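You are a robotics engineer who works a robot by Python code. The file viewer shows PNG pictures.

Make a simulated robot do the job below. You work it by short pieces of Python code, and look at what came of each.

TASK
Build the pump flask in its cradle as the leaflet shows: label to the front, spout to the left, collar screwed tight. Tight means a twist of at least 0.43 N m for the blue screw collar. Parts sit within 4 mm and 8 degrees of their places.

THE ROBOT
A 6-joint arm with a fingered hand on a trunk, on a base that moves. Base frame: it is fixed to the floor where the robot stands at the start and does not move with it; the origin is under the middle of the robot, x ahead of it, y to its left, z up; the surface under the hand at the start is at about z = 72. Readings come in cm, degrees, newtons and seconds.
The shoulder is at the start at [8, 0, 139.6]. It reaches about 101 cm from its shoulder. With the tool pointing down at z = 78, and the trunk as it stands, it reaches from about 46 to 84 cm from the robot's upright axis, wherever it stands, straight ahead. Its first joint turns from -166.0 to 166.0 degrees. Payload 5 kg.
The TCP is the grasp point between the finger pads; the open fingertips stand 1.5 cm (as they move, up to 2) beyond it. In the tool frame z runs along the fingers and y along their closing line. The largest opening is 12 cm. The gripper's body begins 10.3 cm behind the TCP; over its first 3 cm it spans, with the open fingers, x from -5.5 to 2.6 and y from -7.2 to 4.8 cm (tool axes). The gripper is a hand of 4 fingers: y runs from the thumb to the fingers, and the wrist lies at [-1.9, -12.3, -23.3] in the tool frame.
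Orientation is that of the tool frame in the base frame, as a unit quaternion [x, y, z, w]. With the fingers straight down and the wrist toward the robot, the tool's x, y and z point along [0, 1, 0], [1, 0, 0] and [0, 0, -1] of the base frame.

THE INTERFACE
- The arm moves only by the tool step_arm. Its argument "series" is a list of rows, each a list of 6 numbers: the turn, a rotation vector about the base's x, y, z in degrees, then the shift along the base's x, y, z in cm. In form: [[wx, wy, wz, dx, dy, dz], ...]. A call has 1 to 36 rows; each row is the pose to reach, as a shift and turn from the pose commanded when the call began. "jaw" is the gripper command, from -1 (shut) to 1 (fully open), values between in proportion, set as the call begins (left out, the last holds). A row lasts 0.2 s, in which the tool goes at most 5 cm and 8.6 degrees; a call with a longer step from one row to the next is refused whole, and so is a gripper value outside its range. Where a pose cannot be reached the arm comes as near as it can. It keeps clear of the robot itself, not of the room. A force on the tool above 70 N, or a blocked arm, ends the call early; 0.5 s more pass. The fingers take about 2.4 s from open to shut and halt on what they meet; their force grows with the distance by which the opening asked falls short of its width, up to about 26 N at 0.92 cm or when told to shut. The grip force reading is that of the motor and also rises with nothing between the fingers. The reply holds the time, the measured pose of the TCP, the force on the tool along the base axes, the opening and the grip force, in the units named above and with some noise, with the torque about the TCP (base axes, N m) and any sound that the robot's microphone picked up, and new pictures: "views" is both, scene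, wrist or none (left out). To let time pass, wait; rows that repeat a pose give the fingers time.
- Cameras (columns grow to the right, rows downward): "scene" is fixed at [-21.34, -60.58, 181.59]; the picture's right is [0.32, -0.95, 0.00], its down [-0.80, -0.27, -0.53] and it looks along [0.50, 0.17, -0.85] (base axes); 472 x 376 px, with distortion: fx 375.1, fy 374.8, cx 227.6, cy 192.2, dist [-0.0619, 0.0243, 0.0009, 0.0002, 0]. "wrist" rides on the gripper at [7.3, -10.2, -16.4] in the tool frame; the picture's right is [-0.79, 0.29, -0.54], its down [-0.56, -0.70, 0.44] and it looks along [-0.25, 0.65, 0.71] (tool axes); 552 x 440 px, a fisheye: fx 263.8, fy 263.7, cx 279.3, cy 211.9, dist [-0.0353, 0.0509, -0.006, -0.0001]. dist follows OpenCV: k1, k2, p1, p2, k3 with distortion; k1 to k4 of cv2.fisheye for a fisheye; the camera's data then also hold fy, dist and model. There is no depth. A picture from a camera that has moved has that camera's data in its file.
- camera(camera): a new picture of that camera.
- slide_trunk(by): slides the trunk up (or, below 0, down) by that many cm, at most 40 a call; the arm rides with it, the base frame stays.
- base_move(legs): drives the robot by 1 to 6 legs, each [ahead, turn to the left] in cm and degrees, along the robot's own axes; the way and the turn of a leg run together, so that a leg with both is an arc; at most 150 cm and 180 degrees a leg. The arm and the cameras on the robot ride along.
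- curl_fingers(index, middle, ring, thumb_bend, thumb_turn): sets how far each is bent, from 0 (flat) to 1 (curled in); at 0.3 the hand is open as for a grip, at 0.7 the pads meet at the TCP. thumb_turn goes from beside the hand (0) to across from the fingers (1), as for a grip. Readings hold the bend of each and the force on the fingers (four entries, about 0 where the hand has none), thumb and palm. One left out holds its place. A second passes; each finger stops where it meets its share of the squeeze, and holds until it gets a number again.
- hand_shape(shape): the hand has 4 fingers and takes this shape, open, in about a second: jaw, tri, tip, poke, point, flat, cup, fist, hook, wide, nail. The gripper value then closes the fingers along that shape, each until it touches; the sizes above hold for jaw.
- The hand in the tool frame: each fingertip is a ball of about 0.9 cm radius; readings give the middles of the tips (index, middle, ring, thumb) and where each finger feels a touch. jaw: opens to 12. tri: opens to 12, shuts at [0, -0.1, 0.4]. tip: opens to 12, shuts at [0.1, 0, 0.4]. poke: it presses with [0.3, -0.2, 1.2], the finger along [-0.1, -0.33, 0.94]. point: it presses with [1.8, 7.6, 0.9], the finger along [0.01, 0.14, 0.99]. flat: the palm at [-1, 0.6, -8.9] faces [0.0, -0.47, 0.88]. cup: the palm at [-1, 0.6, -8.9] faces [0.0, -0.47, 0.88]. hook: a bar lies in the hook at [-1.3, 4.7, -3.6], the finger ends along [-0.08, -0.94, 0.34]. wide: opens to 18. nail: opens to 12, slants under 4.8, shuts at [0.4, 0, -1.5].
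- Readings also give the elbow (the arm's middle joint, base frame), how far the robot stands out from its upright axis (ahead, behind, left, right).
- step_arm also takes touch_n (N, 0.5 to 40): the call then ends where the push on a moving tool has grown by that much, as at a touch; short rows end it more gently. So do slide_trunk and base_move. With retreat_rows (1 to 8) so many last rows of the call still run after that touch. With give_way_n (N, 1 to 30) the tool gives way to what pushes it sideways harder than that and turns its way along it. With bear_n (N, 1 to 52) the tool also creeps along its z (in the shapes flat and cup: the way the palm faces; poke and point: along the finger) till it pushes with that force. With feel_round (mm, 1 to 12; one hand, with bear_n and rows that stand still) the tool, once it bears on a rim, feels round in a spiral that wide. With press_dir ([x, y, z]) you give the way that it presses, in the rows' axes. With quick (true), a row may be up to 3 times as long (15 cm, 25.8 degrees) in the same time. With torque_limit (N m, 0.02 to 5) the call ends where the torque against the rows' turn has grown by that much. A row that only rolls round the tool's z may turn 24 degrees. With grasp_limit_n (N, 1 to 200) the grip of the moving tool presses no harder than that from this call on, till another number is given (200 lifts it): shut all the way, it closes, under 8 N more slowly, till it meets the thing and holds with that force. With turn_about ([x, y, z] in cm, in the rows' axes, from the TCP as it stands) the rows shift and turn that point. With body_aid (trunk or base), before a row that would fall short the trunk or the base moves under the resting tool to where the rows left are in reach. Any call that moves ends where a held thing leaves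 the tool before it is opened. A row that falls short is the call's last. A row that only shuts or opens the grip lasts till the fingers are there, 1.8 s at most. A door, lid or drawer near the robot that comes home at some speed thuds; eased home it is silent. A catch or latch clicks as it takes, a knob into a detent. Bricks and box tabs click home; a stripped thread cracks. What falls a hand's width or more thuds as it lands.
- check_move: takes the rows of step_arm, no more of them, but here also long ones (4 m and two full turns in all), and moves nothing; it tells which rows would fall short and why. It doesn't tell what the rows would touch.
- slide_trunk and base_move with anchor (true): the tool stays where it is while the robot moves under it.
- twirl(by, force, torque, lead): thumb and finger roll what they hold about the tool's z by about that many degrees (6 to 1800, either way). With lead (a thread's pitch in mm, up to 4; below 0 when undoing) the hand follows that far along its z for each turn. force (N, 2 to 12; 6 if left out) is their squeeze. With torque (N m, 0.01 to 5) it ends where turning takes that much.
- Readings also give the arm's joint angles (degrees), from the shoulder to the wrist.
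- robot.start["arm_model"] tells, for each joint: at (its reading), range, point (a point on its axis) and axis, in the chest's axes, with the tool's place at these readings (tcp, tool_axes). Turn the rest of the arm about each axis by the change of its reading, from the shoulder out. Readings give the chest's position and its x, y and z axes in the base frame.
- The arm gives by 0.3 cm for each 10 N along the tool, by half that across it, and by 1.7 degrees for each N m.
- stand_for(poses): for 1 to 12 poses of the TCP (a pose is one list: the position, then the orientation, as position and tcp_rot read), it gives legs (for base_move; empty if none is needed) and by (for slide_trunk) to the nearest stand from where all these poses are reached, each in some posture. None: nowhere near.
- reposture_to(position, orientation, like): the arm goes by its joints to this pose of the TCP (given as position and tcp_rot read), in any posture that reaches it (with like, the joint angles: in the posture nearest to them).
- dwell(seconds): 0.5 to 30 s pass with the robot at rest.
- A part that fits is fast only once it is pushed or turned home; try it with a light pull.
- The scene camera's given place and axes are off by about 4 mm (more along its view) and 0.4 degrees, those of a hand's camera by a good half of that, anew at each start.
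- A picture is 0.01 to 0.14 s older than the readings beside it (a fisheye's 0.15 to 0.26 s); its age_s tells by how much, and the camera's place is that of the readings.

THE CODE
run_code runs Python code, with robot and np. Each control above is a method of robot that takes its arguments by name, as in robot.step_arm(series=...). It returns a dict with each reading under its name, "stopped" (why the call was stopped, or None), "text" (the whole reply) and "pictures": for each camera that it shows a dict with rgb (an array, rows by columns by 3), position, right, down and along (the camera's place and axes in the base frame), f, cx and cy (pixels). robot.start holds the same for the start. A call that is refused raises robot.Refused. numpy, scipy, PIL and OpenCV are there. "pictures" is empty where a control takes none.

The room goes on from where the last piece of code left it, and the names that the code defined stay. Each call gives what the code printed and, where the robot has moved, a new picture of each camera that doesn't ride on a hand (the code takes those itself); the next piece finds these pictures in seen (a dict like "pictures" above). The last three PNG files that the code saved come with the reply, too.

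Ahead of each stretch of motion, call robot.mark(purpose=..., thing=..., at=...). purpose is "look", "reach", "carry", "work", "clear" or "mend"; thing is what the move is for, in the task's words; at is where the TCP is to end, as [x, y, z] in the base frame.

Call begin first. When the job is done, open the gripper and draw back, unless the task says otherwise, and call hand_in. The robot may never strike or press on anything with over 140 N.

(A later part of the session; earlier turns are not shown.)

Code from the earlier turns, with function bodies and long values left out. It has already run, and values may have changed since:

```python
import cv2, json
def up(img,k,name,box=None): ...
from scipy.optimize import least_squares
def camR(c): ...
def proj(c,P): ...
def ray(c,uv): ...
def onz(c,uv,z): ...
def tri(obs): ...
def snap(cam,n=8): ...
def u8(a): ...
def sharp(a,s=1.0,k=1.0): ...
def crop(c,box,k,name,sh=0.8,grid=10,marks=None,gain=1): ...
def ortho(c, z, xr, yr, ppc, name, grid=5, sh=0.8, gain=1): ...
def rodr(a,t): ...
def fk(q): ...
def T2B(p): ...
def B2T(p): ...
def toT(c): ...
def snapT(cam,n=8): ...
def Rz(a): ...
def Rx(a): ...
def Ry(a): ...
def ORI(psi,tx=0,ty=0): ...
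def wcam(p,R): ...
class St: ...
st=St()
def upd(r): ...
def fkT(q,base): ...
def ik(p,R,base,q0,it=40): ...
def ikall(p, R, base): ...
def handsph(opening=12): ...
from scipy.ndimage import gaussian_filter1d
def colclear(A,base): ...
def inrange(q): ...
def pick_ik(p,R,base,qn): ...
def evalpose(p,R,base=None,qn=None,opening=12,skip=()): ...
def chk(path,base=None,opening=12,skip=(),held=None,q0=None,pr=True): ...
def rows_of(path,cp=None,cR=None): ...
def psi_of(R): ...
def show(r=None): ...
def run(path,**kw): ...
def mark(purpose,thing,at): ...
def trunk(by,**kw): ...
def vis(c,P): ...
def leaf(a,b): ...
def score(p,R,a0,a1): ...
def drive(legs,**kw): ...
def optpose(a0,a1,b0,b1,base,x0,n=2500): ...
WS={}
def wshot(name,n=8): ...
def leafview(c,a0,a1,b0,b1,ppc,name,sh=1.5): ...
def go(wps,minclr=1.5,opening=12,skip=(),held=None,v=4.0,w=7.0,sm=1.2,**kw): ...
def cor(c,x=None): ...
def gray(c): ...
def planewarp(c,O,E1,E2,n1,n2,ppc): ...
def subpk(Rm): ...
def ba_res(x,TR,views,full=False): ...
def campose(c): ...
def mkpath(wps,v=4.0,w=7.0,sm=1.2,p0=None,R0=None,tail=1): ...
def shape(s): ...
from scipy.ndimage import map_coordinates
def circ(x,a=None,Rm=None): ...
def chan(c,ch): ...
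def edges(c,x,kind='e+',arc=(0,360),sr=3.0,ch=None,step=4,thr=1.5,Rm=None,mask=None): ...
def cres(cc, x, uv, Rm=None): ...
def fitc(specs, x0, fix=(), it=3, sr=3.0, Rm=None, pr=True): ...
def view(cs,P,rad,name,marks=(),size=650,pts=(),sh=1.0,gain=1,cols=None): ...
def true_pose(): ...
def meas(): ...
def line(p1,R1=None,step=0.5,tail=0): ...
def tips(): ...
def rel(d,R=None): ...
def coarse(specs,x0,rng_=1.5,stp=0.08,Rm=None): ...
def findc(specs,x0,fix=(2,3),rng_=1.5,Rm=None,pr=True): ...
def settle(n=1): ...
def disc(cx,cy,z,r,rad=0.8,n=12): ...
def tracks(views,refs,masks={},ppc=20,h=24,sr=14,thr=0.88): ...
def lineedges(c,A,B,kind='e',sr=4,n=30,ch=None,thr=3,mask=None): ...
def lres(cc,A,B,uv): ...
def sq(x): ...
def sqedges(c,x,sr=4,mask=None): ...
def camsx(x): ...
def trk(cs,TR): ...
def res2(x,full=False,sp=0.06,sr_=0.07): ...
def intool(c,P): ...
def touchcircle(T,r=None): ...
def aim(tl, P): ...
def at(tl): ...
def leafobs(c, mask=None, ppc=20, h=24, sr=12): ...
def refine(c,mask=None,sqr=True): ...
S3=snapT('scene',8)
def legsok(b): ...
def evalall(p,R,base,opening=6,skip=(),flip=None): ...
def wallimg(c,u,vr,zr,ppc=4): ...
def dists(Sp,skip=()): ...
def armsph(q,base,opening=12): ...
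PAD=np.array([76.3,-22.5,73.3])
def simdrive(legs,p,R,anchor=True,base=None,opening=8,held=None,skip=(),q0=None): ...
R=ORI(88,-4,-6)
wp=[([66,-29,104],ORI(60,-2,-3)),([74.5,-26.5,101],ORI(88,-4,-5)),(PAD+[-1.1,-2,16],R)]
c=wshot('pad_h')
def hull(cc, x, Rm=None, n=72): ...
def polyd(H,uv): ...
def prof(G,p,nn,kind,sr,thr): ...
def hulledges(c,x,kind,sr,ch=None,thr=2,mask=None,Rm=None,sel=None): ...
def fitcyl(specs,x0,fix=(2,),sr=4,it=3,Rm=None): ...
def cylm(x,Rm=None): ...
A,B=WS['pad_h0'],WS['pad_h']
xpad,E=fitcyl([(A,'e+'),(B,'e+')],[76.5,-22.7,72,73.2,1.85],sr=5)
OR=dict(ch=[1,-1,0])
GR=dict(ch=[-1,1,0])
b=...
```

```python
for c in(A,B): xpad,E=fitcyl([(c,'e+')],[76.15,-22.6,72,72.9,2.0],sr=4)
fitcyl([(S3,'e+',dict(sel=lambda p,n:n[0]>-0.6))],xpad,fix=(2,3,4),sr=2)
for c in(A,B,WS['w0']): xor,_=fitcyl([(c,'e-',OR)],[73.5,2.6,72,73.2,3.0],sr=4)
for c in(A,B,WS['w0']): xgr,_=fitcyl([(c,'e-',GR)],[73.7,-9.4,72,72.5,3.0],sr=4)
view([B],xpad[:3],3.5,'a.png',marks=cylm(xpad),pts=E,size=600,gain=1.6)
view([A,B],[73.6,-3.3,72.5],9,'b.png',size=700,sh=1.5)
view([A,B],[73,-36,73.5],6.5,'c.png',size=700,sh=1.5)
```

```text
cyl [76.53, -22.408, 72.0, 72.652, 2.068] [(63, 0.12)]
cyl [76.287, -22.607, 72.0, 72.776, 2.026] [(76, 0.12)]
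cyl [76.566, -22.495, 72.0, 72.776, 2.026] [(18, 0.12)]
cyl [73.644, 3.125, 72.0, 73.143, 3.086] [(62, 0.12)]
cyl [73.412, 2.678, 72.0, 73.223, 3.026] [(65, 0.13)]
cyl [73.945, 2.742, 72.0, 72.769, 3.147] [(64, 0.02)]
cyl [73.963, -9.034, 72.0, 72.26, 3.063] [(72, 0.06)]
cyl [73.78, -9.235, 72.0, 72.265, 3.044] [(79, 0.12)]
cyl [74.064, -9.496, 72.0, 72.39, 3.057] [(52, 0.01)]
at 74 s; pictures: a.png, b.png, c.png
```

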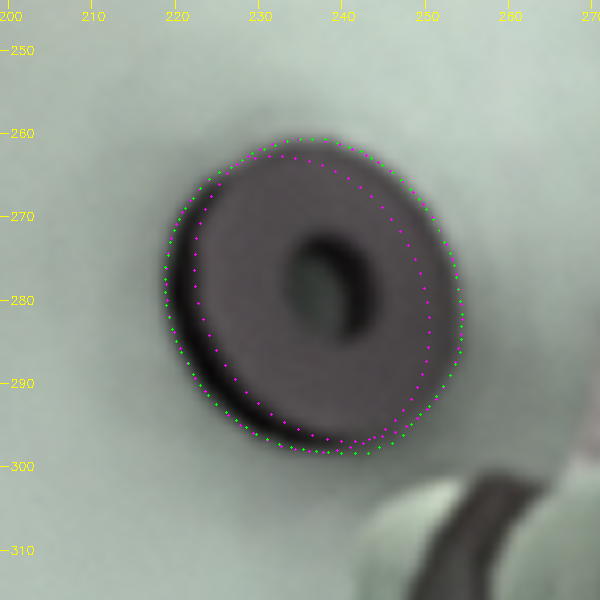

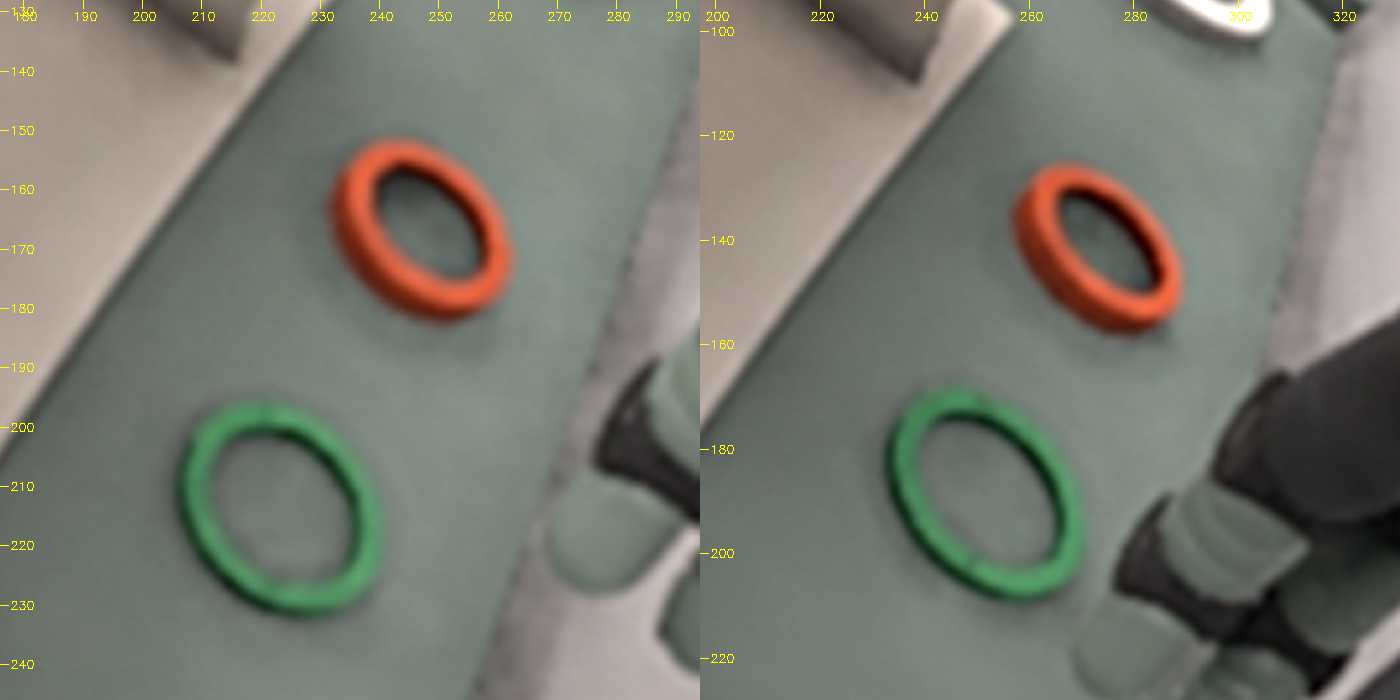

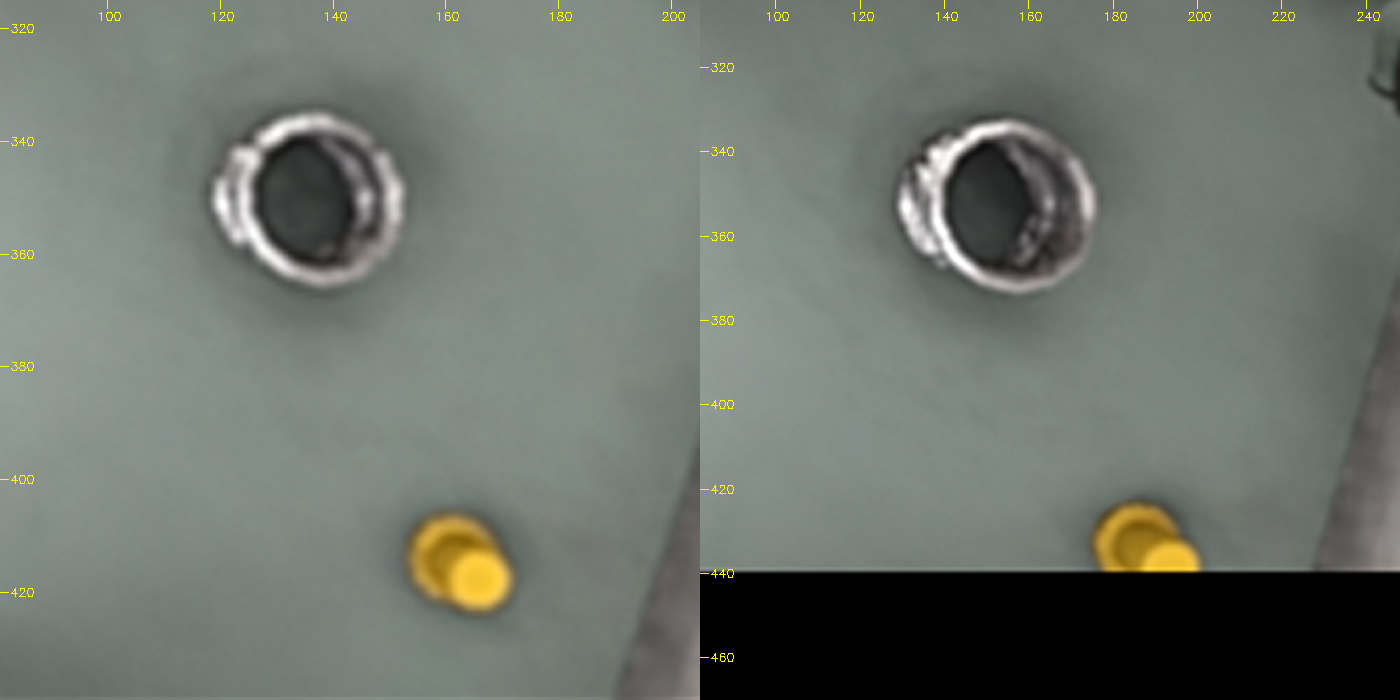

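```python
WALL=82.3
print(st.r['fingertips'])
R=ORI(85,-1.5,-3.5); off=meas()[0]-st.cp
g=np.array([76.38,-22.58,73.45])-R@np.array([-0.05,0,0])-off
go([(g+[0,0,3],R),(g+[0,0,0.7],R,1.5)],opening=7,minclr=0.0,v=2.5,sm=0.9,jaw=0.05); tips()
c=wshot('pad_g'); x1,E=fitcyl([(c,'e+',dict(sel=lambda p,n:n[1]<0.2 or n[0]<-0.6))],xpad,fix=(2,3,4),sr=4); print(intool(c,[x1[0],x1[1],meas()[0][2]]))
view([c],x1[:3],6,'a.png',marks=cylm(x1),pts=E,size=700,gain=1.4)
```

```text
[[1.12, 4.42, 0.46], [-1.09, 4.35, 0.45], [-3.32, -0.84, -6.63], [0.03, -4.52, 0.33]]
rows 8 bad [] col 7.1 maxdq 4.5 qend [-60.  38.   0.  52.  37. -77. -80.] 
   [(('hand', 'wall'), (0.5, 7)), (('hand', 'table'), (0.9, 6)), (('arm', 'wall'), (2.3, 4)), (('arm', 'leaflet'), (3.5, 4)), (('hand', 'leaflet'), (4.3, 1))]
t75.6 p [ 76.45 -22.45  74.21] psi 85.2 z [0.068, 0.024, -0.997] F [ 0.38 -0.19 -0.6 ] M [0.01 0.01 0.02] w 6.24 g 0.2 ff [0.0, 0.1, 0.0, 0.0, 0.0, 0.1] stop: None | {}
tips tool [[1.19, 4.07, 0.48], [-1.13, 4.15, 0.5], [-3.32, -0.84, -6.63], [-0.03, -4.14, 0.34]]
tips world [[75.53, -18.23, 73.8], [77.85, -18.35, 73.93], [79.12, -23.67, 81.05], [76.06, -26.52, 73.78]]
cyl [76.275, -22.466, 72.0, 72.776, 2.026] [(69, 0.24)]
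[-0.04 -0.12  0.02]
at 76 s; pictures: scene, a.png
```

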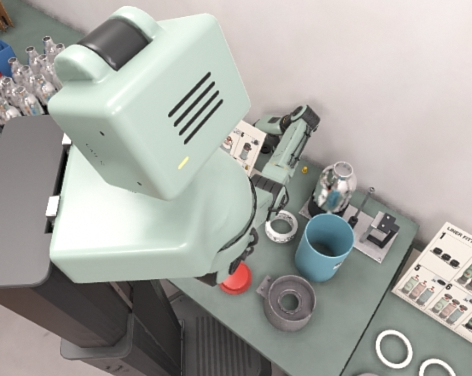

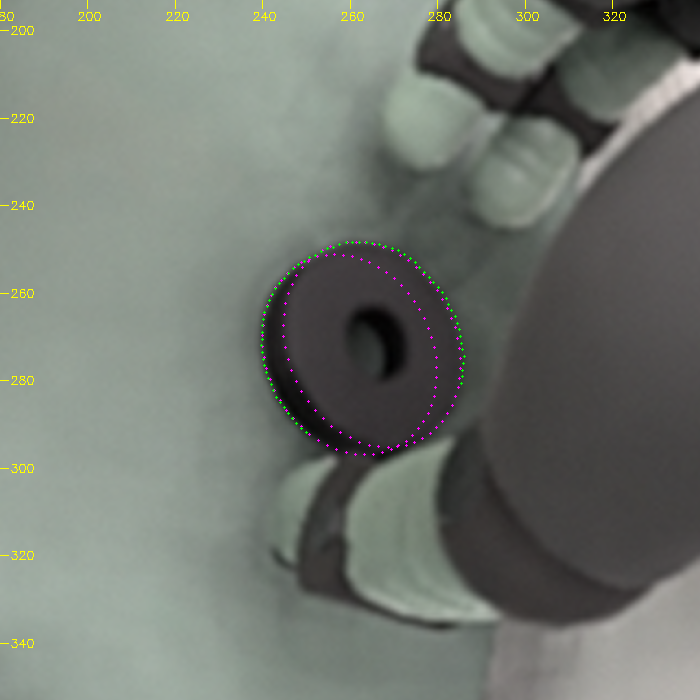

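```python
def down(dz,step=0.2,touch=2.5,**kw): 
    p0=st.cp.copy(); r=run(line(p0-[0,0,dz],step=step),touch_n=touch,**kw)
    if r['stopped']:
        st.cp=st.p.copy()
    return r
def grip(n=10,rows=7,dz=0):
    r=run([rel([0,0,dz])]*rows,jaw=-1,grasp_limit_n=n); T=tips(); print('touch',st.r.get('touch'),'meanF',st.r.get('mean force')); return r
down(1.3); tips()
grip(10,dz=0.03)
c=wshot('pad_c'); view([c],x1[:3],6,'a.png',size=700,gain=1.4)
```

```text
t77.2 p [ 76.28 -22.55  73.62] psi 85.2 z [0.068, 0.022, -0.997] F [ 0.95 -0.01  0.2 ] M [-0.    0.01  0.02] w 6.28 g 0.1 ff [0.0, 0.0, 0.0, 0.1, 0.5, 0.0] stop: stopped in row 6: the force on the tool changed by as much as was asked; the commanded pose now lies on the row's line, as far along as the tool got | {}
tips tool [[1.19, 4.07, 0.48], [-1.13, 4.15, 0.5], [-3.32, -0.84, -6.63], [-0.03, -4.14, 0.34]]
tips world [[75.48, -18.41, 73.21], [77.8, -18.52, 73.34], [79.07, -23.84, 80.46], [76.0, -26.69, 73.2]]
t80.2 p [ 76.4  -22.56  73.7 ] psi 85.2 z [0.072, 0.024, -0.997] F [ 0.54 -0.04  1.8 ] M [-0.01 -0.01  0.  ] w 3.01 g 9.8 ff [4.7, 4.3, 0.1, 0.1, 9.2, 0.1] stop: None | {}
tips tool [[1.05, 2.22, 0.46], [-1.09, 2.22, 0.51], [-3.33, -0.43, -7.74], [0.03, -2.76, 0.4]]
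tips world [[75.58, -20.24, 73.25], [77.71, -20.42, 73.35], [79.12, -23.45, 81.65], [76.17, -25.29, 73.23]]
touch [[0.9, 1.62, 0.68], [-0.93, 1.67, 0.75], None, [0.11, -2.07, 0.76]] meanF [0.01, -0.03, 1.48]
at 80 s; pictures: scene, a.png
```

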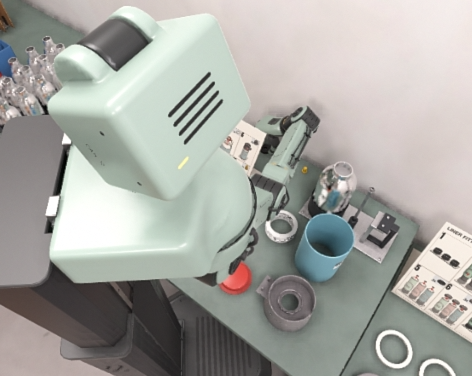

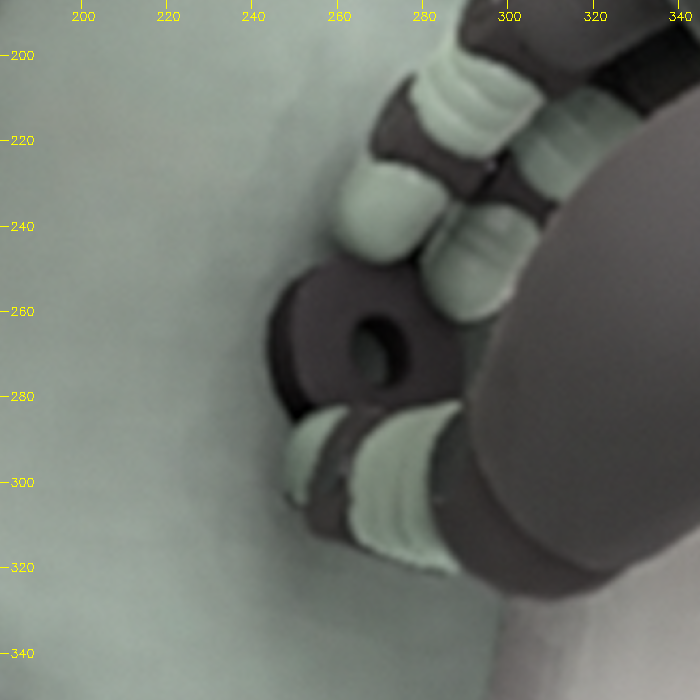

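```python
mark('carry','black pad',[34.45,-21.47,75.3])
run([rel([-0.1*z,0,z]) for z in(0.2,0.5,0.9,1.4,1.8,2,2)]); tips(); print(st.r.get('touch'))
c=wshot('pad_l'); view([c],at([0,0,1]),6,'a.png',size=700,gain=1.4)
```

```text
t81.7 p [ 76.16 -22.46  75.7 ] psi 85.2 z [0.07, 0.022, -0.997] F [-0.67 -0.53 -0.7 ] M [ 0.01  0.01 -0.02] w 2.91 g 5.4 ff [2.7, 1.7, 0.0, 0.0, 4.4, 0.1] stop: None | {}
tips tool [[1.16, 2.38, 0.43], [-1.23, 2.04, 0.39], [-3.36, -0.67, -7.18], [0.03, -2.76, 0.4]]
tips world [[75.16, -19.91, 75.24], [77.5, -20.45, 75.43], [78.86, -23.5, 83.05], [75.85, -25.12, 75.2]]
[[0.87, 1.62, 0.81], [-0.67, 1.81, 1.26], None, [0.13, -2.06, 0.64]]
at 82 s; pictures: scene, a.png
```

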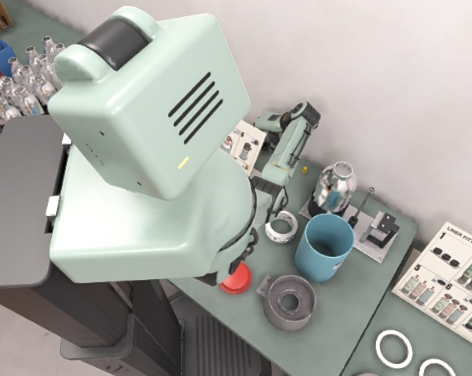

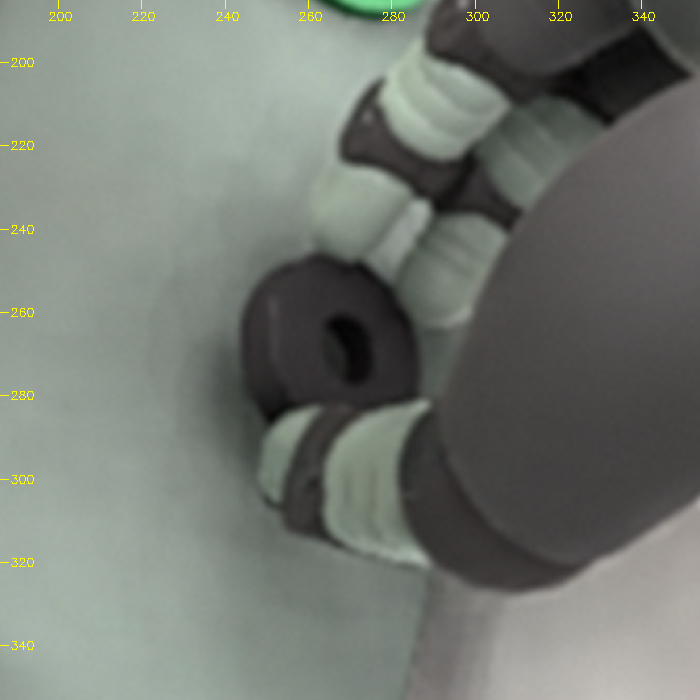

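```python
def dists_w(Sp,skip=()):
    D=_d0(Sp,skip)
    if 'wall' in D: D['wall']+=0.3
    if 'ribs' not in skip:
        P=Sp[:,:3]; du=np.maximum(P[:,0]-(66.0-np.clip(P[:,2]-72,0,26)*0.13),0); dv=np.maximum(np.maximum(P[:,1]-4.8,-22.3-P[:,1]),0); dz=np.maximum(P[:,2]-98,0)
        behind=P[:,0]>47.3+(P[:,2]-72)*0.577
        D['ribs']=float(np.where(behind,np.sqrt(du**2+dv**2+dz**2)-Sp[:,3],99).min())
    return D
_d0=dists; dists=dists_w
mark('mend','black pad',[76.2,-22.6,73.6])
R=ORI(82,2.5,-2); print(evalall(np.array([76.2,-22.6,73.5]),R,st.base,5))
run([rel([0,0,-z]) for z in(0.5,1.0,1.4,1.7,1.85,1.9)])
run([rel([0,0,0])]*2,jaw=0.0)
run(mkpath([rel([0,0,0.5],R)],sm=0.5,tail=2)); tips()
c=wshot('pad_g2'); x1,E=fitcyl([(c,'e+',dict(sel=lambda p,n:n[1]<0.2 or n[0]<-0.6))],xpad,fix=(2,3,4),sr=7); print(intool(c,[x1[0],x1[1],meas()[0][2]]))
view([c],x1[:3],6,'a.png',marks=cylm(x1),pts=E,size=700,gain=1.4)
```

```text
[{'q': array([-62.,  38.,   0.,  51.,  32., -76., -75.]), 'arm': 2.3, 'ak': 'leaflet', 'hand': 0.5, 'hk': 'wall', 'col': 7.0, 'jm': 39}, {'q': array([ -62.,   38.,    0.,   51., -148.,   76.,  105.]), 'arm': 2.3, 'ak': 'leaflet', 'hand': 0.5, 'hk': 'wall', 'col': 7.0, 'jm': 16}]
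t83.1 p [ 76.18 -22.41  73.95] psi 85.2 z [0.071, 0.026, -0.997] F [-0.64 -0.94  3.4 ] M [ 0.07 -0.01  0.01] w 2.91 g 5.2 ff [2.2, 4.0, 0.1, 0.0, 4.9, 0.0] stop: None | {}
t84.8 p [ 76.2  -22.55  73.89] psi 85.3 z [0.07, 0.024, -0.997] F [-0.35  0.1   0.4 ] M [0.04 0.   0.04] w 5.84 g 0.0 ff [0.1, 0.1, 0.0, 0.0, 0.0, 0.0] stop: None | {}
t85.9 p [ 76.2  -22.44  74.24] psi 82.1 z [0.026, -0.05, -0.998] F [-0.   -0.63  0.4 ] M [-0.    0.01 -0.03] w 5.85 g 0.0 ff [0.0, 0.0, 0.0, 0.0, 0.1, 0.0] stop: None | {}
tips tool [[1.17, 3.89, 0.51], [-1.23, 3.91, 0.47], [-3.29, -0.79, -6.59], [-0.04, -3.97, 0.38]]
tips world [[75.6, -18.46, 73.56], [77.98, -18.77, 73.68], [79.17, -23.34, 81.01], [75.71, -26.39, 74.09]]
cyl [76.299, -22.539, 72.0, 72.776, 2.026] [(69, 0.26)]
[-0.1  -0.08  0.05]
at 86 s; pictures: scene, a.png
```

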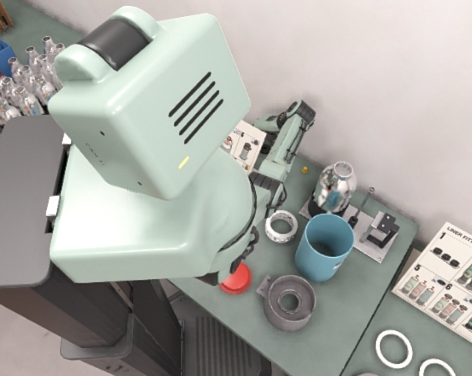

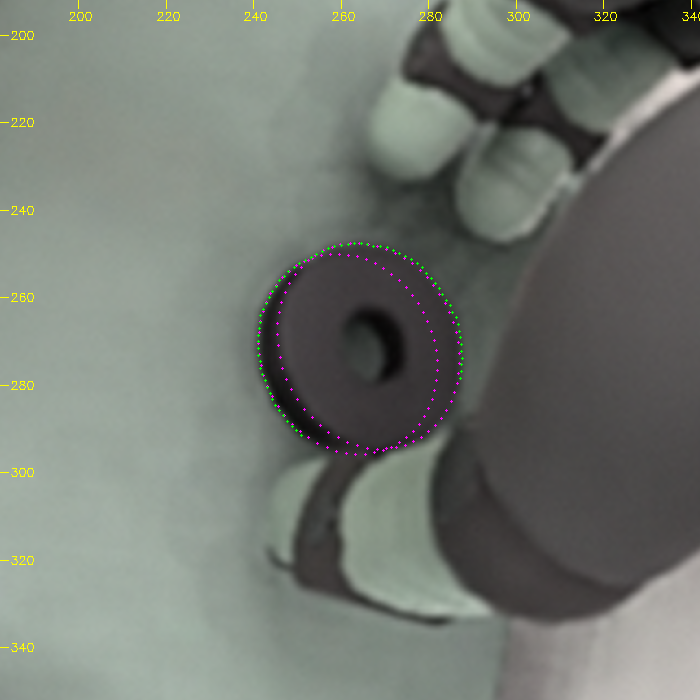

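```python
R=ORI(82,1.8,-1.5)
run([rel([0,0,-0.3],R),rel([0,0,-0.55],R)])
run([rel([0,0,0])]*3,bear_n=4); tips()
run([rel([0,0,0])]*7,bear_n=4,jaw=-1,grasp_limit_n=8); tips(); print(st.r.get('touch'),st.r.get('mean force'))
```

```text
t86.6 p [ 76.12 -22.51  73.73] psi 82.1 z [0.022, -0.044, -0.999] F [ 0.03 -0.1  -0.3 ] M [0.03 0.02 0.01] w 5.83 g 0.0 ff [0.2, 0.1, 0.1, 0.0, 0.0, 0.0] stop: None | {}
t87.4 p [ 76.22 -22.49  73.72] psi 82.2 z [0.021, -0.036, -0.999] F [-0.13  0.06  3.9 ] M [0.16 0.04 0.02] w 5.81 g 0.0 ff [3.9, 0.0, 0.1, 0.1, 0.0, 0.0] stop: None | {}
tips tool [[1.07, 3.73, 0.53], [-1.23, 3.91, 0.47], [-3.29, -0.79, -6.59], [-0.04, -3.97, 0.38]]
tips world [[75.64, -18.62, 72.99], [77.94, -18.75, 73.1], [79.18, -23.43, 80.36], [75.68, -26.39, 73.42]]
t90.3 p [ 76.2  -22.47  73.68] psi 82.1 z [0.025, -0.038, -0.999] F [0.39 1.07 4.8 ] M [-0.05  0.03 -0.02] w 3.28 g 8.3 ff [4.8, 3.9, 0.1, 0.1, 7.8, 0.0] stop: None | {}
tips tool [[1.17, 2.14, 0.51], [-1.07, 2.42, 0.38], [-3.23, -0.71, -7.62], [0.04, -2.83, 0.31]]
tips world [[75.3, -20.13, 73.06], [77.55, -20.16, 73.25], [79.06, -23.25, 81.41], [75.72, -25.2, 73.46]]
[[0.99, 1.73, 0.74], [-0.9, 1.69, 0.6], None, [-0.1, -2.06, 0.66]] [0.23, 1.03, 4.12]
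at 90 s; pictures: scene
```

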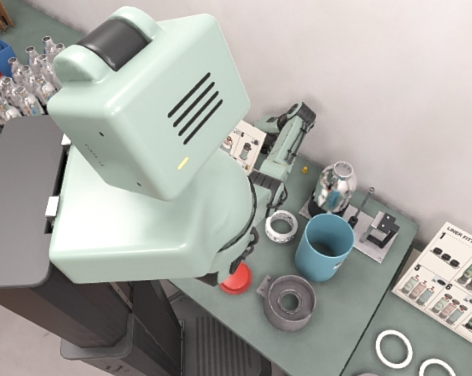

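```python
mark('carry','black pad',[34.45,-21.47,75.3])
run([rel([-0.1*z,0,z]) for z in(0.2,0.5,0.9,1.4,1.8,2,2)]); tips(); print(st.r.get('touch'))
c=wshot('pad_l'); view([c],at([0,0,1]),6,'a.png',size=700,gain=1.4)
```

```text
t92.0 p [ 75.84 -22.51  75.51] psi 82.1 z [0.024, -0.04, -0.999] F [ 0.12 -0.38  0.5 ] M [-0.01  0.01  0.  ] w 2.29 g 7.9 ff [3.1, 2.8, 0.0, 0.0, 6.0, 0.0] stop: None | {}
tips tool [[1.18, 1.62, 0.54], [-1.14, 2.03, 0.46], [-3.26, -0.47, -7.74], [0.03, -2.18, 0.3]]
tips world [[75.01, -20.73, 74.83], [77.36, -20.64, 74.96], [78.92, -23.07, 83.31], [75.62, -24.64, 75.25]]
[[0.79, 1.04, 0.56], [-0.95, 1.24, 0.49], None, [-0.7, -2.43, 1.37]]
at 92 s; pictures: scene, a.png
```

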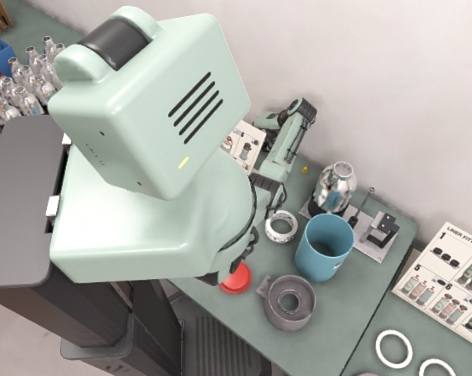

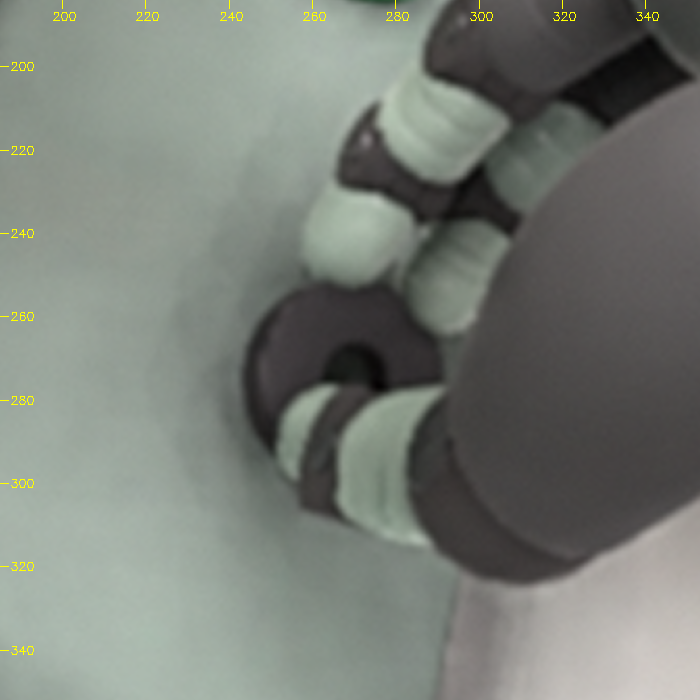

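```python
mark('mend','black pad',[76.2,-22.6,73.0])
run([rel([0.08*z,0,-z]) for z in(0.5,0.9,1.2,1.4)]+[rel([0.12,0,-z]) for z in(1.55,1.7)],touch_n=2)
run([rel([0,0,0])]*2,jaw=0.0)
R=ORI(82,0,-1.5)
run([rel([0,0,0.8],R),rel([0,0,1.5],R),rel([0,0,1.6],R)])
shape('nail')
run([rel([0,0,0])]*2,jaw=-0.15); tips(); print(st.r['bend'])
c=wshot('pad_g3'); x1,E=fitcyl([(c,'e+',dict(sel=lambda p,n:n[1]<0.2 or n[0]<-0.6))],xpad,fix=(2,3,4),sr=7); print(intool(c,[x1[0],x1[1],meas()[0][2]]))
view([c],x1[:3]+[0,0,2],8,'a.png',marks=cylm(x1),pts=E,size=900,gain=1.4)
```

```text
t93.5 p [ 75.94 -22.15  74.31] psi 82.1 z [0.024, -0.04, -0.999] F [0.1  0.03 0.  ] M [0.01 0.01 0.01] w 2.22 g 7.9 ff [3.1, 2.7, 0.0, 0.0, 6.8, 0.1] stop: stopped in row 5: the force on the tool changed by as much as was asked; the commanded pose now lies on the row's line, as far along as the tool got | {}
t95.3 p [ 75.99 -22.33  74.19] psi 82.1 z [0.024, -0.04, -0.999] F [-0.19 -0.38 -0.1 ] M [-0.    0.01 -0.02] w 5.9 g 0.0 ff [0.0, 0.0, 0.0, 0.0, 0.0, 0.1] stop: None | {}
t96.2 p [ 76.07 -22.37  75.9 ] psi 82.0 z [0.024, 0.0, -1.0] F [ 0.32 -0.   -0.7 ] M [ 0.01 -0.01  0.02] w 5.9 g 0.0 ff [0.0, 0.1, 0.1, 0.0, 0.0, 0.0] stop: None | {}
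t97.1 p [ 76.1  -22.48  75.89] psi 82.0 z [0.024, 0.0, -1.0] F [ 0.13  0.25 -0.4 ] M [ 0.02 -0.    0.  ] w 10.83 g 0.0 ff [0.1, 0.1, 0.1, 0.0, 0.0, 0.0] stop: None | {}
[[0.08, 6.78, 0.33], [-1.15, -0.34, -5.26], [-3.32, -0.85, -6.66], [-0.05, -6.9, 0.27]] [0.31, 0.91, 0.95, 0.33, 0.97]
t98.8 p [ 76.1  -22.48  75.88] psi 82.1 z [0.024, 0.0, -1.0] F [-0.82  0.89  0.  ] M [0.01 0.03 0.04] w 5.16 g 0.0 ff [0.0, 0.0, 0.0, 0.1, 0.1, 0.0] stop: None | {}
tips tool [[0.19, 3.53, -1.21], [-1.11, -0.4, -5.59], [-3.32, -0.85, -6.66], [0.19, -3.66, -1.35]]
tips world [[76.39, -18.83, 77.11], [77.03, -22.9, 81.51], [79.13, -23.65, 82.63], [75.4, -25.96, 77.23]]
[0.61, 0.93, 0.95, 0.42, 1.0]
cyl [76.22, -22.656, 72.0, 72.776, 2.026] [(66, 0.24)]
[-0.14 -0.41  0.02]
at 99 s; pictures: scene, a.png
```

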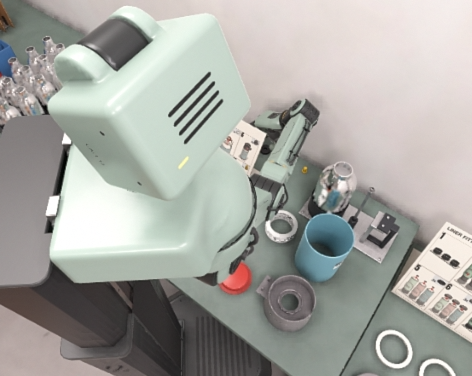

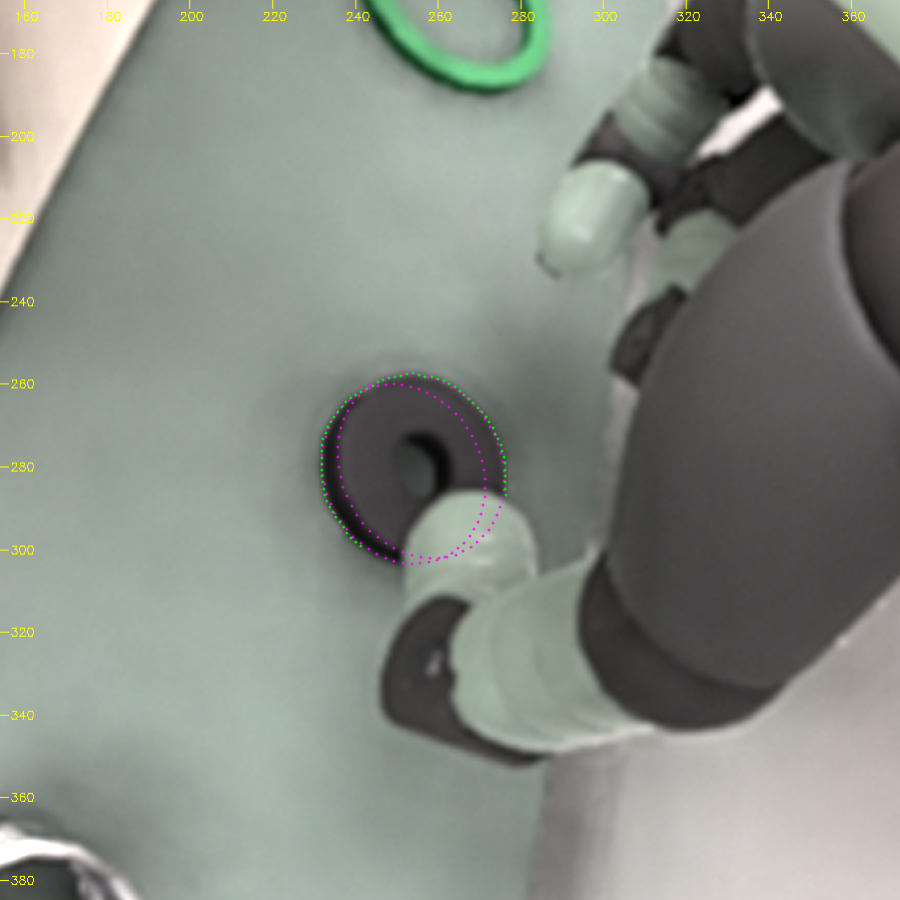

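```python
R=ORI(83,-0.8,-1.5)
tl=np.array([0.24,-0.06,-1.3]); off=meas()[0]-st.cp
g=np.array([76.25,-22.62,73.3])-R@tl-off
print(evalall(g-[0,0,0.4],R,st.base,5))
run(mkpath([(g+[0,0,1.5],R),(g,R)],v=1.2,sm=0.7)); T=tips(); print(T[[0,3]].mean(0))
run([rel([0,0,0])]*3,bear_n=3); tips()
run([rel([0,0,0])]*7,bear_n=3,jaw=-1,grasp_limit_n=6); tips(); print(st.r.get('touch'),st.r.get('mean force'))
wshot('pad_c3')
mark('carry','black pad',[34.45,-21.47,73.3])
run([rel([-0.1*z,0,z]) for z in(0.3,0.8,1.4,2,2.3,2.3)]); tips(); print(st.r.get('touch'))
c=wshot('pad_l'); view([WS['pad_c3'],c],at([0,0,-1]),6,'a.png',size=700,gain=1.4)
```

```text
[{'q': array([-61.,  40.,   0.,  43.,  37., -72., -81.]), 'arm': 2.3, 'ak': 'wall', 'hand': 0.4, 'hk': 'wall', 'col': 7.1, 'jm': 41}, {'q': array([ -61.,   40.,    0.,   43., -143.,   72.,   99.]), 'arm': 2.3, 'ak': 'wall', 'hand': 0.4, 'hk': 'wall', 'col': 7.1, 'jm': 21}]
t100.4 p [ 76.48 -22.56  72.03] psi 83.1 z [0.025, 0.014, -1.0] F [-0.18  0.89 -0.8 ] M [-0.01 -0.    0.02] w 5.15 g 0.2 ff [0.0, 0.0, 0.0, 0.0, 0.0, 0.0] stop: None | {}
tips tool [[0.19, 3.53, -1.21], [-1.19, -0.42, -5.64], [-3.32, -0.85, -6.66], [0.1, -3.66, -1.41]]
tips world [[76.65, -18.99, 73.29], [77.44, -23.13, 77.69], [79.48, -23.83, 78.75], [75.87, -26.14, 73.38]]
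[ 76.26 -22.56  73.33]
t101.3 p [ 76.31 -22.69  71.84] psi 83.1 z [0.025, 0.014, -1.0] F [-0.19  0.25  1.4 ] M [-0.01  0.02 -0.01] w 5.1 g 0.1 ff [0.6, 0.1, 0.0, 0.0, 1.7, 0.1] stop: None | {}
tips tool [[0.21, 3.52, -1.3], [-1.19, -0.42, -5.64], [-3.32, -0.85, -6.66], [0.1, -3.66, -1.41]]
tips world [[76.43, -19.13, 73.11], [77.24, -23.27, 77.42], [79.28, -23.96, 78.48], [75.68, -26.27, 73.11]]
t103.2 p [ 76.38 -22.7   71.42] psi 83.3 z [0.025, 0.014, -1.0] F [-1.22 -1.76  3.6 ] M [ 0.03 -0.    0.07] w 3.44 g 6.2 ff [7.4, 0.1, 0.1, 0.0, 8.1, 0.0] stop: None | {}
tips tool [[0.28, 2.61, -1.54], [-1.18, -0.38, -6.44], [-3.29, -0.69, -7.45], [0.34, -2.79, -1.53]]
tips world [[76.32, -20.07, 72.99], [77.3, -23.27, 77.87], [79.33, -23.84, 78.92], [75.63, -25.42, 72.89]]
[[0.31, 1.93, -1.49], None, None, [0.35, -2.07, -1.63]] [-0.43, -0.39, 0.83]
t104.6 p [ 76.21 -22.63  73.52] psi 83.1 z [0.023, 0.012, -1.0] F [ 0.1   0.03 -0.3 ] M [-0.    0.01 -0.01] w 3.41 g 6.0 ff [6.0, 0.1, 0.0, 0.1, 6.2, 0.0] stop: None | {}
tips tool [[0.28, 2.61, -1.54], [-1.11, -0.34, -6.92], [-3.31, -0.6, -7.76], [0.34, -2.79, -1.53]]
tips world [[76.2, -20.08, 75.15], [77.1, -23.25, 80.51], [79.23, -23.78, 81.4], [75.49, -25.44, 75.06]]
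[[0.38, 1.92, -1.46], None, None, [0.39, -2.06, -1.52]]
at 105 s; pictures: scene, a.png
```

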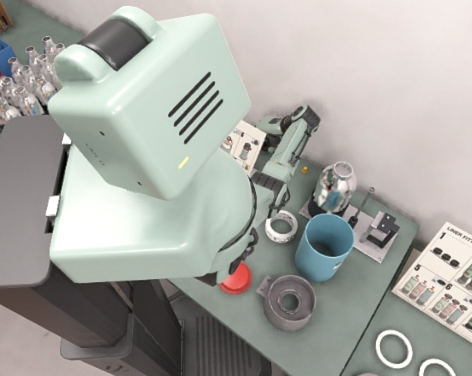

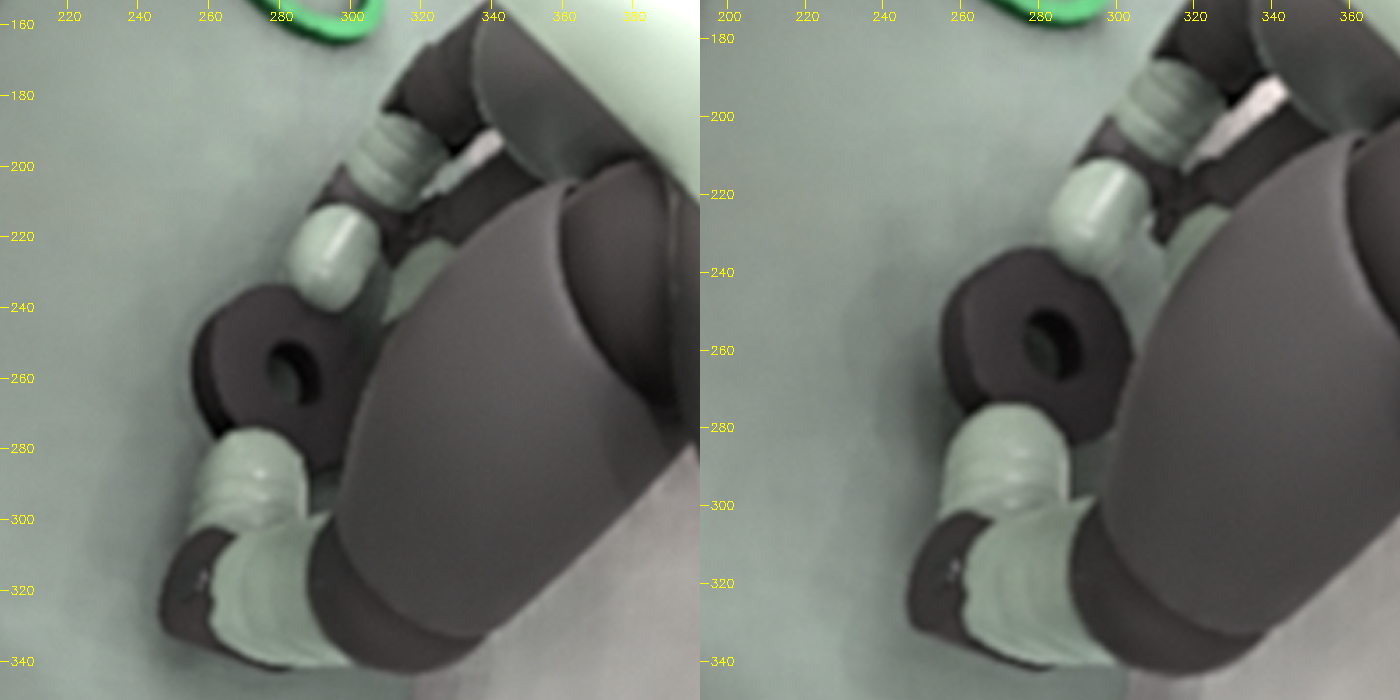

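```python
def along(s,z): h=np.radians(st.base[2]); return np.array([st.base[0]+s*np.cos(h),st.base[1]+s*np.sin(h),st.base[2],z])
def okpsi(p,b,psis=range(-150,151,15),opening=8,skip=(),tx=0):
    out=[]
    for ps in psis:
        L=[e for e in evalall(np.array(p,float),ORI(ps,tx),b,opening,skip) if e['col']>2.5 and e['arm']>2 and e['jm']>4 and e['q'][3]>25]
        if L: out.append(ps)
    return out
def rng_s(L): 
    return '-' if not L else '%d..%d(%d)'%(L[0],L[-1],len(L))
tasks={'pad':[34.5,-21.5,73.5],'jpick':[49.8,-59.6,87],'jplace':[34.5,-21.5,89],'lpick':[67.3,-52.6,93.5],'lup':[67.3,-52.6,100],'lhigh':[34.5,-21.5,116],'lin':[34.5,-21.5,95],'shpick':[31.3,-60.4,77]}
for s_ in(0,-12,-20,-28,-36):
  for z in(139.5,147,155):
    b=along(s_,z); print(s_,b.round(0),{k:rng_s(okpsi(p,b)) for k,p in tasks.items()})
```

```text
0 [ 10. -41. -49. 140.] {'pad': '15..150(10)', 'jpick': '-75..45(4)', 'jplace': '15..105(7)', 'lpick': '-60..60(9)', 'lup': '-45..45(7)', 'lhigh': '-', 'lin': '90..90(1)', 'shpick': '-'}
0 [ 10. -41. -49. 147.] {'pad': '15..150(10)', 'jpick': '-105..60(6)', 'jplace': '15..120(8)', 'lpick': '-90..75(12)', 'lup': '-75..60(10)', 'lhigh': '-', 'lin': '15..105(7)', 'shpick': '-'}
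0 [ 10. -41. -49. 155.] {'pad': '-150..150(11)', 'jpick': '-120..90(9)', 'jplace': '15..150(10)', 'lpick': '-120..120(17)', 'lup': '-90..90(13)', 'lhigh': '-', 'lin': '15..135(9)', 'shpick': '60..120(5)'}
-12 [  2. -32. -49. 140.] {'pad': '-60..120(9)', 'jpick': '-105..45(11)', 'jplace': '-30..90(5)', 'lpick': '-90..90(13)', 'lup': '-75..60(10)', 'lhigh': '-', 'lin': '75..75(1)', 'shpick': '-120..45(4)'}
-12 [  2. -32. -49. 147.] {'pad': '-90..150(13)', 'jpick': '-120..75(14)', 'jplace': '-45..105(7)', 'lpick': '-135..90(16)', 'lup': '-90..105(14)', 'lhigh': '-', 'lin': '-30..90(5)', 'shpick': '-150..75(8)'}
-12 [  2. -32. -49. 155.] {'pad': '-120..150(16)', 'jpick': '-150..120(19)', 'jplace': '-60..120(9)', 'lpick': '-105..60(12)', 'lup': '-120..75(14)', 'lhigh': '-', 'lin': '-45..105(7)', 'shpick': '-150..120(13)'}
-20 [ -3. -26. -49. 140.] {'pad': '-75..120(9)', 'jpick': '-105..60(12)', 'jplace': '-45..75(5)', 'lpick': '-120..60(13)', 'lup': '-105..75(13)', 'lhigh': '-', 'lin': '-30..60(3)', 'shpick': '-135..45(11)'}
-20 [ -3. -26. -49. 147.] {'pad': '-105..150(13)', 'jpick': '-150..90(17)', 'jplace': '-60..90(6)', 'lpick': '-105..45(11)', 'lup': '-120..60(13)', 'lhigh': '-', 'lin': '-45..75(5)', 'shpick': '-150..90(15)'}
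-20 [ -3. -26. -49. 155.] {'pad': '-135..150(17)', 'jpick': '-135..60(14)', 'jplace': '-75..120(9)', 'lpick': '-90..30(9)', 'lup': '-105..45(11)', 'lhigh': '-', 'lin': '-60..105(7)', 'shpick': '-150..75(16)'}
-28 [ -8. -20. -49. 140.] {'pad': '-90..105(9)', 'jpick': '-150..60(15)', 'jplace': '-45..60(5)', 'lpick': '-90..30(9)', 'lup': '-90..30(9)', 'lhigh': '-', 'lin': '-30..45(6)', 'shpick': '-150..75(16)'}
-28 [ -8. -20. -49. 147.] {'pad': '-150..150(17)', 'jpick': '-135..45(13)', 'jplace': '-75..90(7)', 'lpick': '-75..15(7)', 'lup': '-90..30(9)', 'lhigh': '-', 'lin': '-60..75(7)', 'shpick': '-150..75(16)'}
-28 [ -8. -20. -49. 155.] {'pad': '-120..120(17)', 'jpick': '-105..15(9)', 'jplace': '-90..105(9)', 'lpick': '-45..-15(3)', 'lup': '-75..15(7)', 'lhigh': '-', 'lin': '-75..90(7)', 'shpick': '-135..30(12)'}
-36 [-14. -14. -49. 140.] {'pad': '-105..105(15)', 'jpick': '-105..30(10)', 'jplace': '-60..60(9)', 'lpick': '-45..-15(3)', 'lup': '-60..0(5)', 'lhigh': '-', 'lin': '-45..45(7)', 'shpick': '-150..60(15)'}
-36 [-14. -14. -49. 147.] {'pad': '-150..150(21)', 'jpick': '-90..15(8)', 'jplace': '-75..75(11)', 'lpick': '-', 'lup': '-45..-30(2)', 'lhigh': '-', 'lin': '-75..60(10)', 'shpick': '-135..30(12)'}
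-36 [-14. -14. -49. 155.] {'pad': '-105..75(13)', 'jpick': '-60..-30(3)', 'jplace': '-105..105(15)', 'lpick': '-', 'lup': '-', 'lhigh': '-30..15(4)', 'lin': '-90..90(13)', 'shpick': '-105..0(8)'}
at 105 s; pictures: none, as the robot has not moved
```

```python
tasks={'pad':[34.5,-21.5,73.5],'jpick':[49.8,-59.6,87],'jplace':[34.5,-21.5,89],'lpick':[67.3,-52.6,93.5],'lup':[67.3,-52.6,100],'lhigh':[34.5,-21.5,116],'lin':[34.5,-21.5,95]}
for hd,s_ in((-25,-24),(-25,-28),(-15,-22),(-15,-26),(0,-20),(0,-24),(0,-28)):
  for z in(147,152):
    h=np.radians(hd); b=np.array([st.base[0]+s_*np.cos(h),st.base[1]+s_*np.sin(h),hd,z])
    print(b.round(0),{k:rng_s(okpsi(p,b)) for k,p in tasks.items()})
```

```text
[-12. -31. -25. 147.] {'pad': '-135..150(20)', 'jpick': '-135..60(14)', 'jplace': '-60..105(10)', 'lpick': '-75..30(8)', 'lup': '-90..45(10)', 'lhigh': '-', 'lin': '-45..90(10)'}
[-12. -31. -25. 152.] {'pad': '-120..135(18)', 'jpick': '-120..45(12)', 'jplace': '-75..120(11)', 'lpick': '-60..15(6)', 'lup': '-75..30(8)', 'lhigh': '-', 'lin': '-60..90(9)'}
[-16. -29. -25. 147.] {'pad': '-135..150(20)', 'jpick': '-120..45(12)', 'jplace': '-60..105(12)', 'lpick': '-45..0(4)', 'lup': '-60..15(6)', 'lhigh': '-', 'lin': '-45..90(10)'}
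[-16. -29. -25. 152.] {'pad': '-105..105(15)', 'jpick': '-105..30(10)', 'jplace': '-75..120(14)', 'lpick': '-', 'lup': '-60..0(5)', 'lhigh': '-', 'lin': '-60..90(11)'}
[-11. -35. -15. 147.] {'pad': '-135..150(20)', 'jpick': '-150..75(16)', 'jplace': '-60..105(10)', 'lpick': '-75..30(8)', 'lup': '-90..45(10)', 'lhigh': '-', 'lin': '-45..90(10)'}
[-11. -35. -15. 152.] {'pad': '-105..135(17)', 'jpick': '-120..60(13)', 'jplace': '-75..120(11)', 'lpick': '-60..30(7)', 'lup': '-75..45(9)', 'lhigh': '-', 'lin': '-60..105(11)'}
[-15. -34. -15. 147.] {'pad': '-120..150(19)', 'jpick': '-120..60(13)', 'jplace': '-60..105(12)', 'lpick': '-60..15(6)', 'lup': '-75..30(8)', 'lhigh': '-', 'lin': '-45..90(10)'}
[-15. -34. -15. 152.] {'pad': '-90..105(14)', 'jpick': '-105..45(11)', 'jplace': '-75..120(14)', 'lpick': '-45..0(4)', 'lup': '-60..15(6)', 'lhigh': '-', 'lin': '-60..105(12)'}
[-10. -41.   0. 147.] {'pad': '-120..150(19)', 'jpick': '-135..105(17)', 'jplace': '-45..105(10)', 'lpick': '-90..45(10)', 'lup': '-90..60(11)', 'lhigh': '-', 'lin': '-30..90(9)'}
[-10. -41.   0. 152.] {'pad': '-105..135(17)', 'jpick': '-135..75(15)', 'jplace': '-60..120(11)', 'lpick': '-75..30(8)', 'lup': '-90..45(10)', 'lhigh': '-', 'lin': '-45..105(10)'}
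[-14. -41.   0. 147.] {'pad': '-120..150(19)', 'jpick': '-135..75(15)', 'jplace': '-60..105(12)', 'lpick': '-60..30(7)', 'lup': '-75..45(9)', 'lhigh': '-', 'lin': '-45..90(10)'}
[-14. -41.   0. 152.] {'pad': '-90..120(15)', 'jpick': '-120..60(13)', 'jplace': '-75..135(15)', 'lpick': '-60..15(6)', 'lup': '-75..30(8)', 'lhigh': '-', 'lin': '-60..105(12)'}
[-18. -41.   0. 147.] {'pad': '-90..120(15)', 'jpick': '-120..60(13)', 'jplace': '-60..120(13)', 'lpick': '-45..15(5)', 'lup': '-60..30(7)', 'lhigh': '-', 'lin': '-45..105(11)'}
[-18. -41.   0. 152.] {'pad': '-60..90(11)', 'jpick': '-105..45(11)', 'jplace': '-75..150(16)', 'lpick': '-', 'lup': '-45..15(5)', 'lhigh': '15..45(3)', 'lin': '-60..120(13)'}
at 105 s; pictures: none, as the robot has not moved
```

```python
def holding(): 
    t=st.r.get('touch'); print('touch',t,'w',st.r['gripper_width'],'ff',st.r['finger forces']); 
    if st.r['stopped'] and 'left the tool' in st.r['stopped']: raise RuntimeError('lost it')
R=ORI(85,-1.5,-3)
go([([75.2,-23.5,79],R,2.5),([74.6,-26,88.5],R)],opening=4,minclr=0.2,v=3); holding()
b=st.base.copy()
for dz in(4,8,12,14.5): b[3]=st.base[3]+dz; print(evalpose(st.p+[0,0,dz],st.R,b,opening=4))
trunk(14.5); holding()
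simdrive([[0,49.4]],st.p,st.R,opening=4)
```

```text
rows 11 bad [] col 7.1 maxdq 5.0 qend [-57.  36.   0.  78.  37. -99. -67.] 
   [(('hand', 'wall'), (0.6, 0)), (('hand', 'table'), (0.7, 0)), (('arm', 'wall'), (2.4, 0)), (('hand', 'leaflet'), (3.1, 4)), (('arm', 'leaflet'), (3.6, 0))]
t107.1 p [ 74.67 -26.24  88.37] psi 84.7 z [0.054, 0.02, -0.998] F [-0.58 -0.82 -0.5 ] M [0.02 0.02 0.  ] w 3.42 g 5.6 ff [6.4, 0.1, 0.1, 0.0, 6.3, 0.0] stop: None | {}
touch [[0.39, 1.94, -1.41], None, None, [0.3, -1.95, -1.57]] w 3.42 ff [6.4, 0.1, 0.1, 0.0, 6.3, 0.0]
{'q': array([-57.,  36.,   0.,  78.,  37., -99., -67.]), 'ok': True, 'arm': ('wall', 3.7), 'hand': ('wall', 2.3), 'col': 7.2}
{'q': array([-57.,  36.,   0.,  78.,  37., -99., -67.]), 'ok': True, 'arm': ('wall', 3.7), 'hand': ('wall', 2.3), 'col': 7.2}
{'q': array([-57.,  36.,   0.,  78.,  37., -99., -67.]), 'ok': True, 'arm': ('wall', 3.7), 'hand': ('wall', 2.3), 'col': 7.2}
{'q': array([-57.,  36.,   0.,  78.,  37., -99., -67.]), 'ok': True, 'arm': ('wall', 3.7), 'hand': ('wall', 2.3), 'col': 7.2}
t109.5 p [ 74.62 -26.06 102.71] psi 84.7 z [0.054, 0.02, -0.998] F [ 0.86  0.59 -0.3 ] M [-0.01  0.01 -0.02] w 3.42 g 6.4 ff [6.4, 0.0, 0.1, 0.0, 6.4, 0.1] stop: None | {}
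[  9.96 -41.08 -49.4  145.95]
touch [[0.29, 1.88, -1.37], None, None, [0.29, -2.0, -1.48]] w 3.42 ff [6.4, 0.0, 0.1, 0.0, 6.4, 0.1]
end [ 10.  -41.1  -0.  146. ] tcp [ 74.6 -26.1 102.7] psi 85 bad 0 col 7.3 legs 3.0 mj 4 q [  -2.   31.    0.   87.   39. -105.  -68.] [(('hand', 'wall'), 2.4), (('arm', 'wall'), 3.7), (('hand', 'leaflet'), 10.7), (('hand', 'ribs'), 11.3)]
at 109 s; pictures: scene
```

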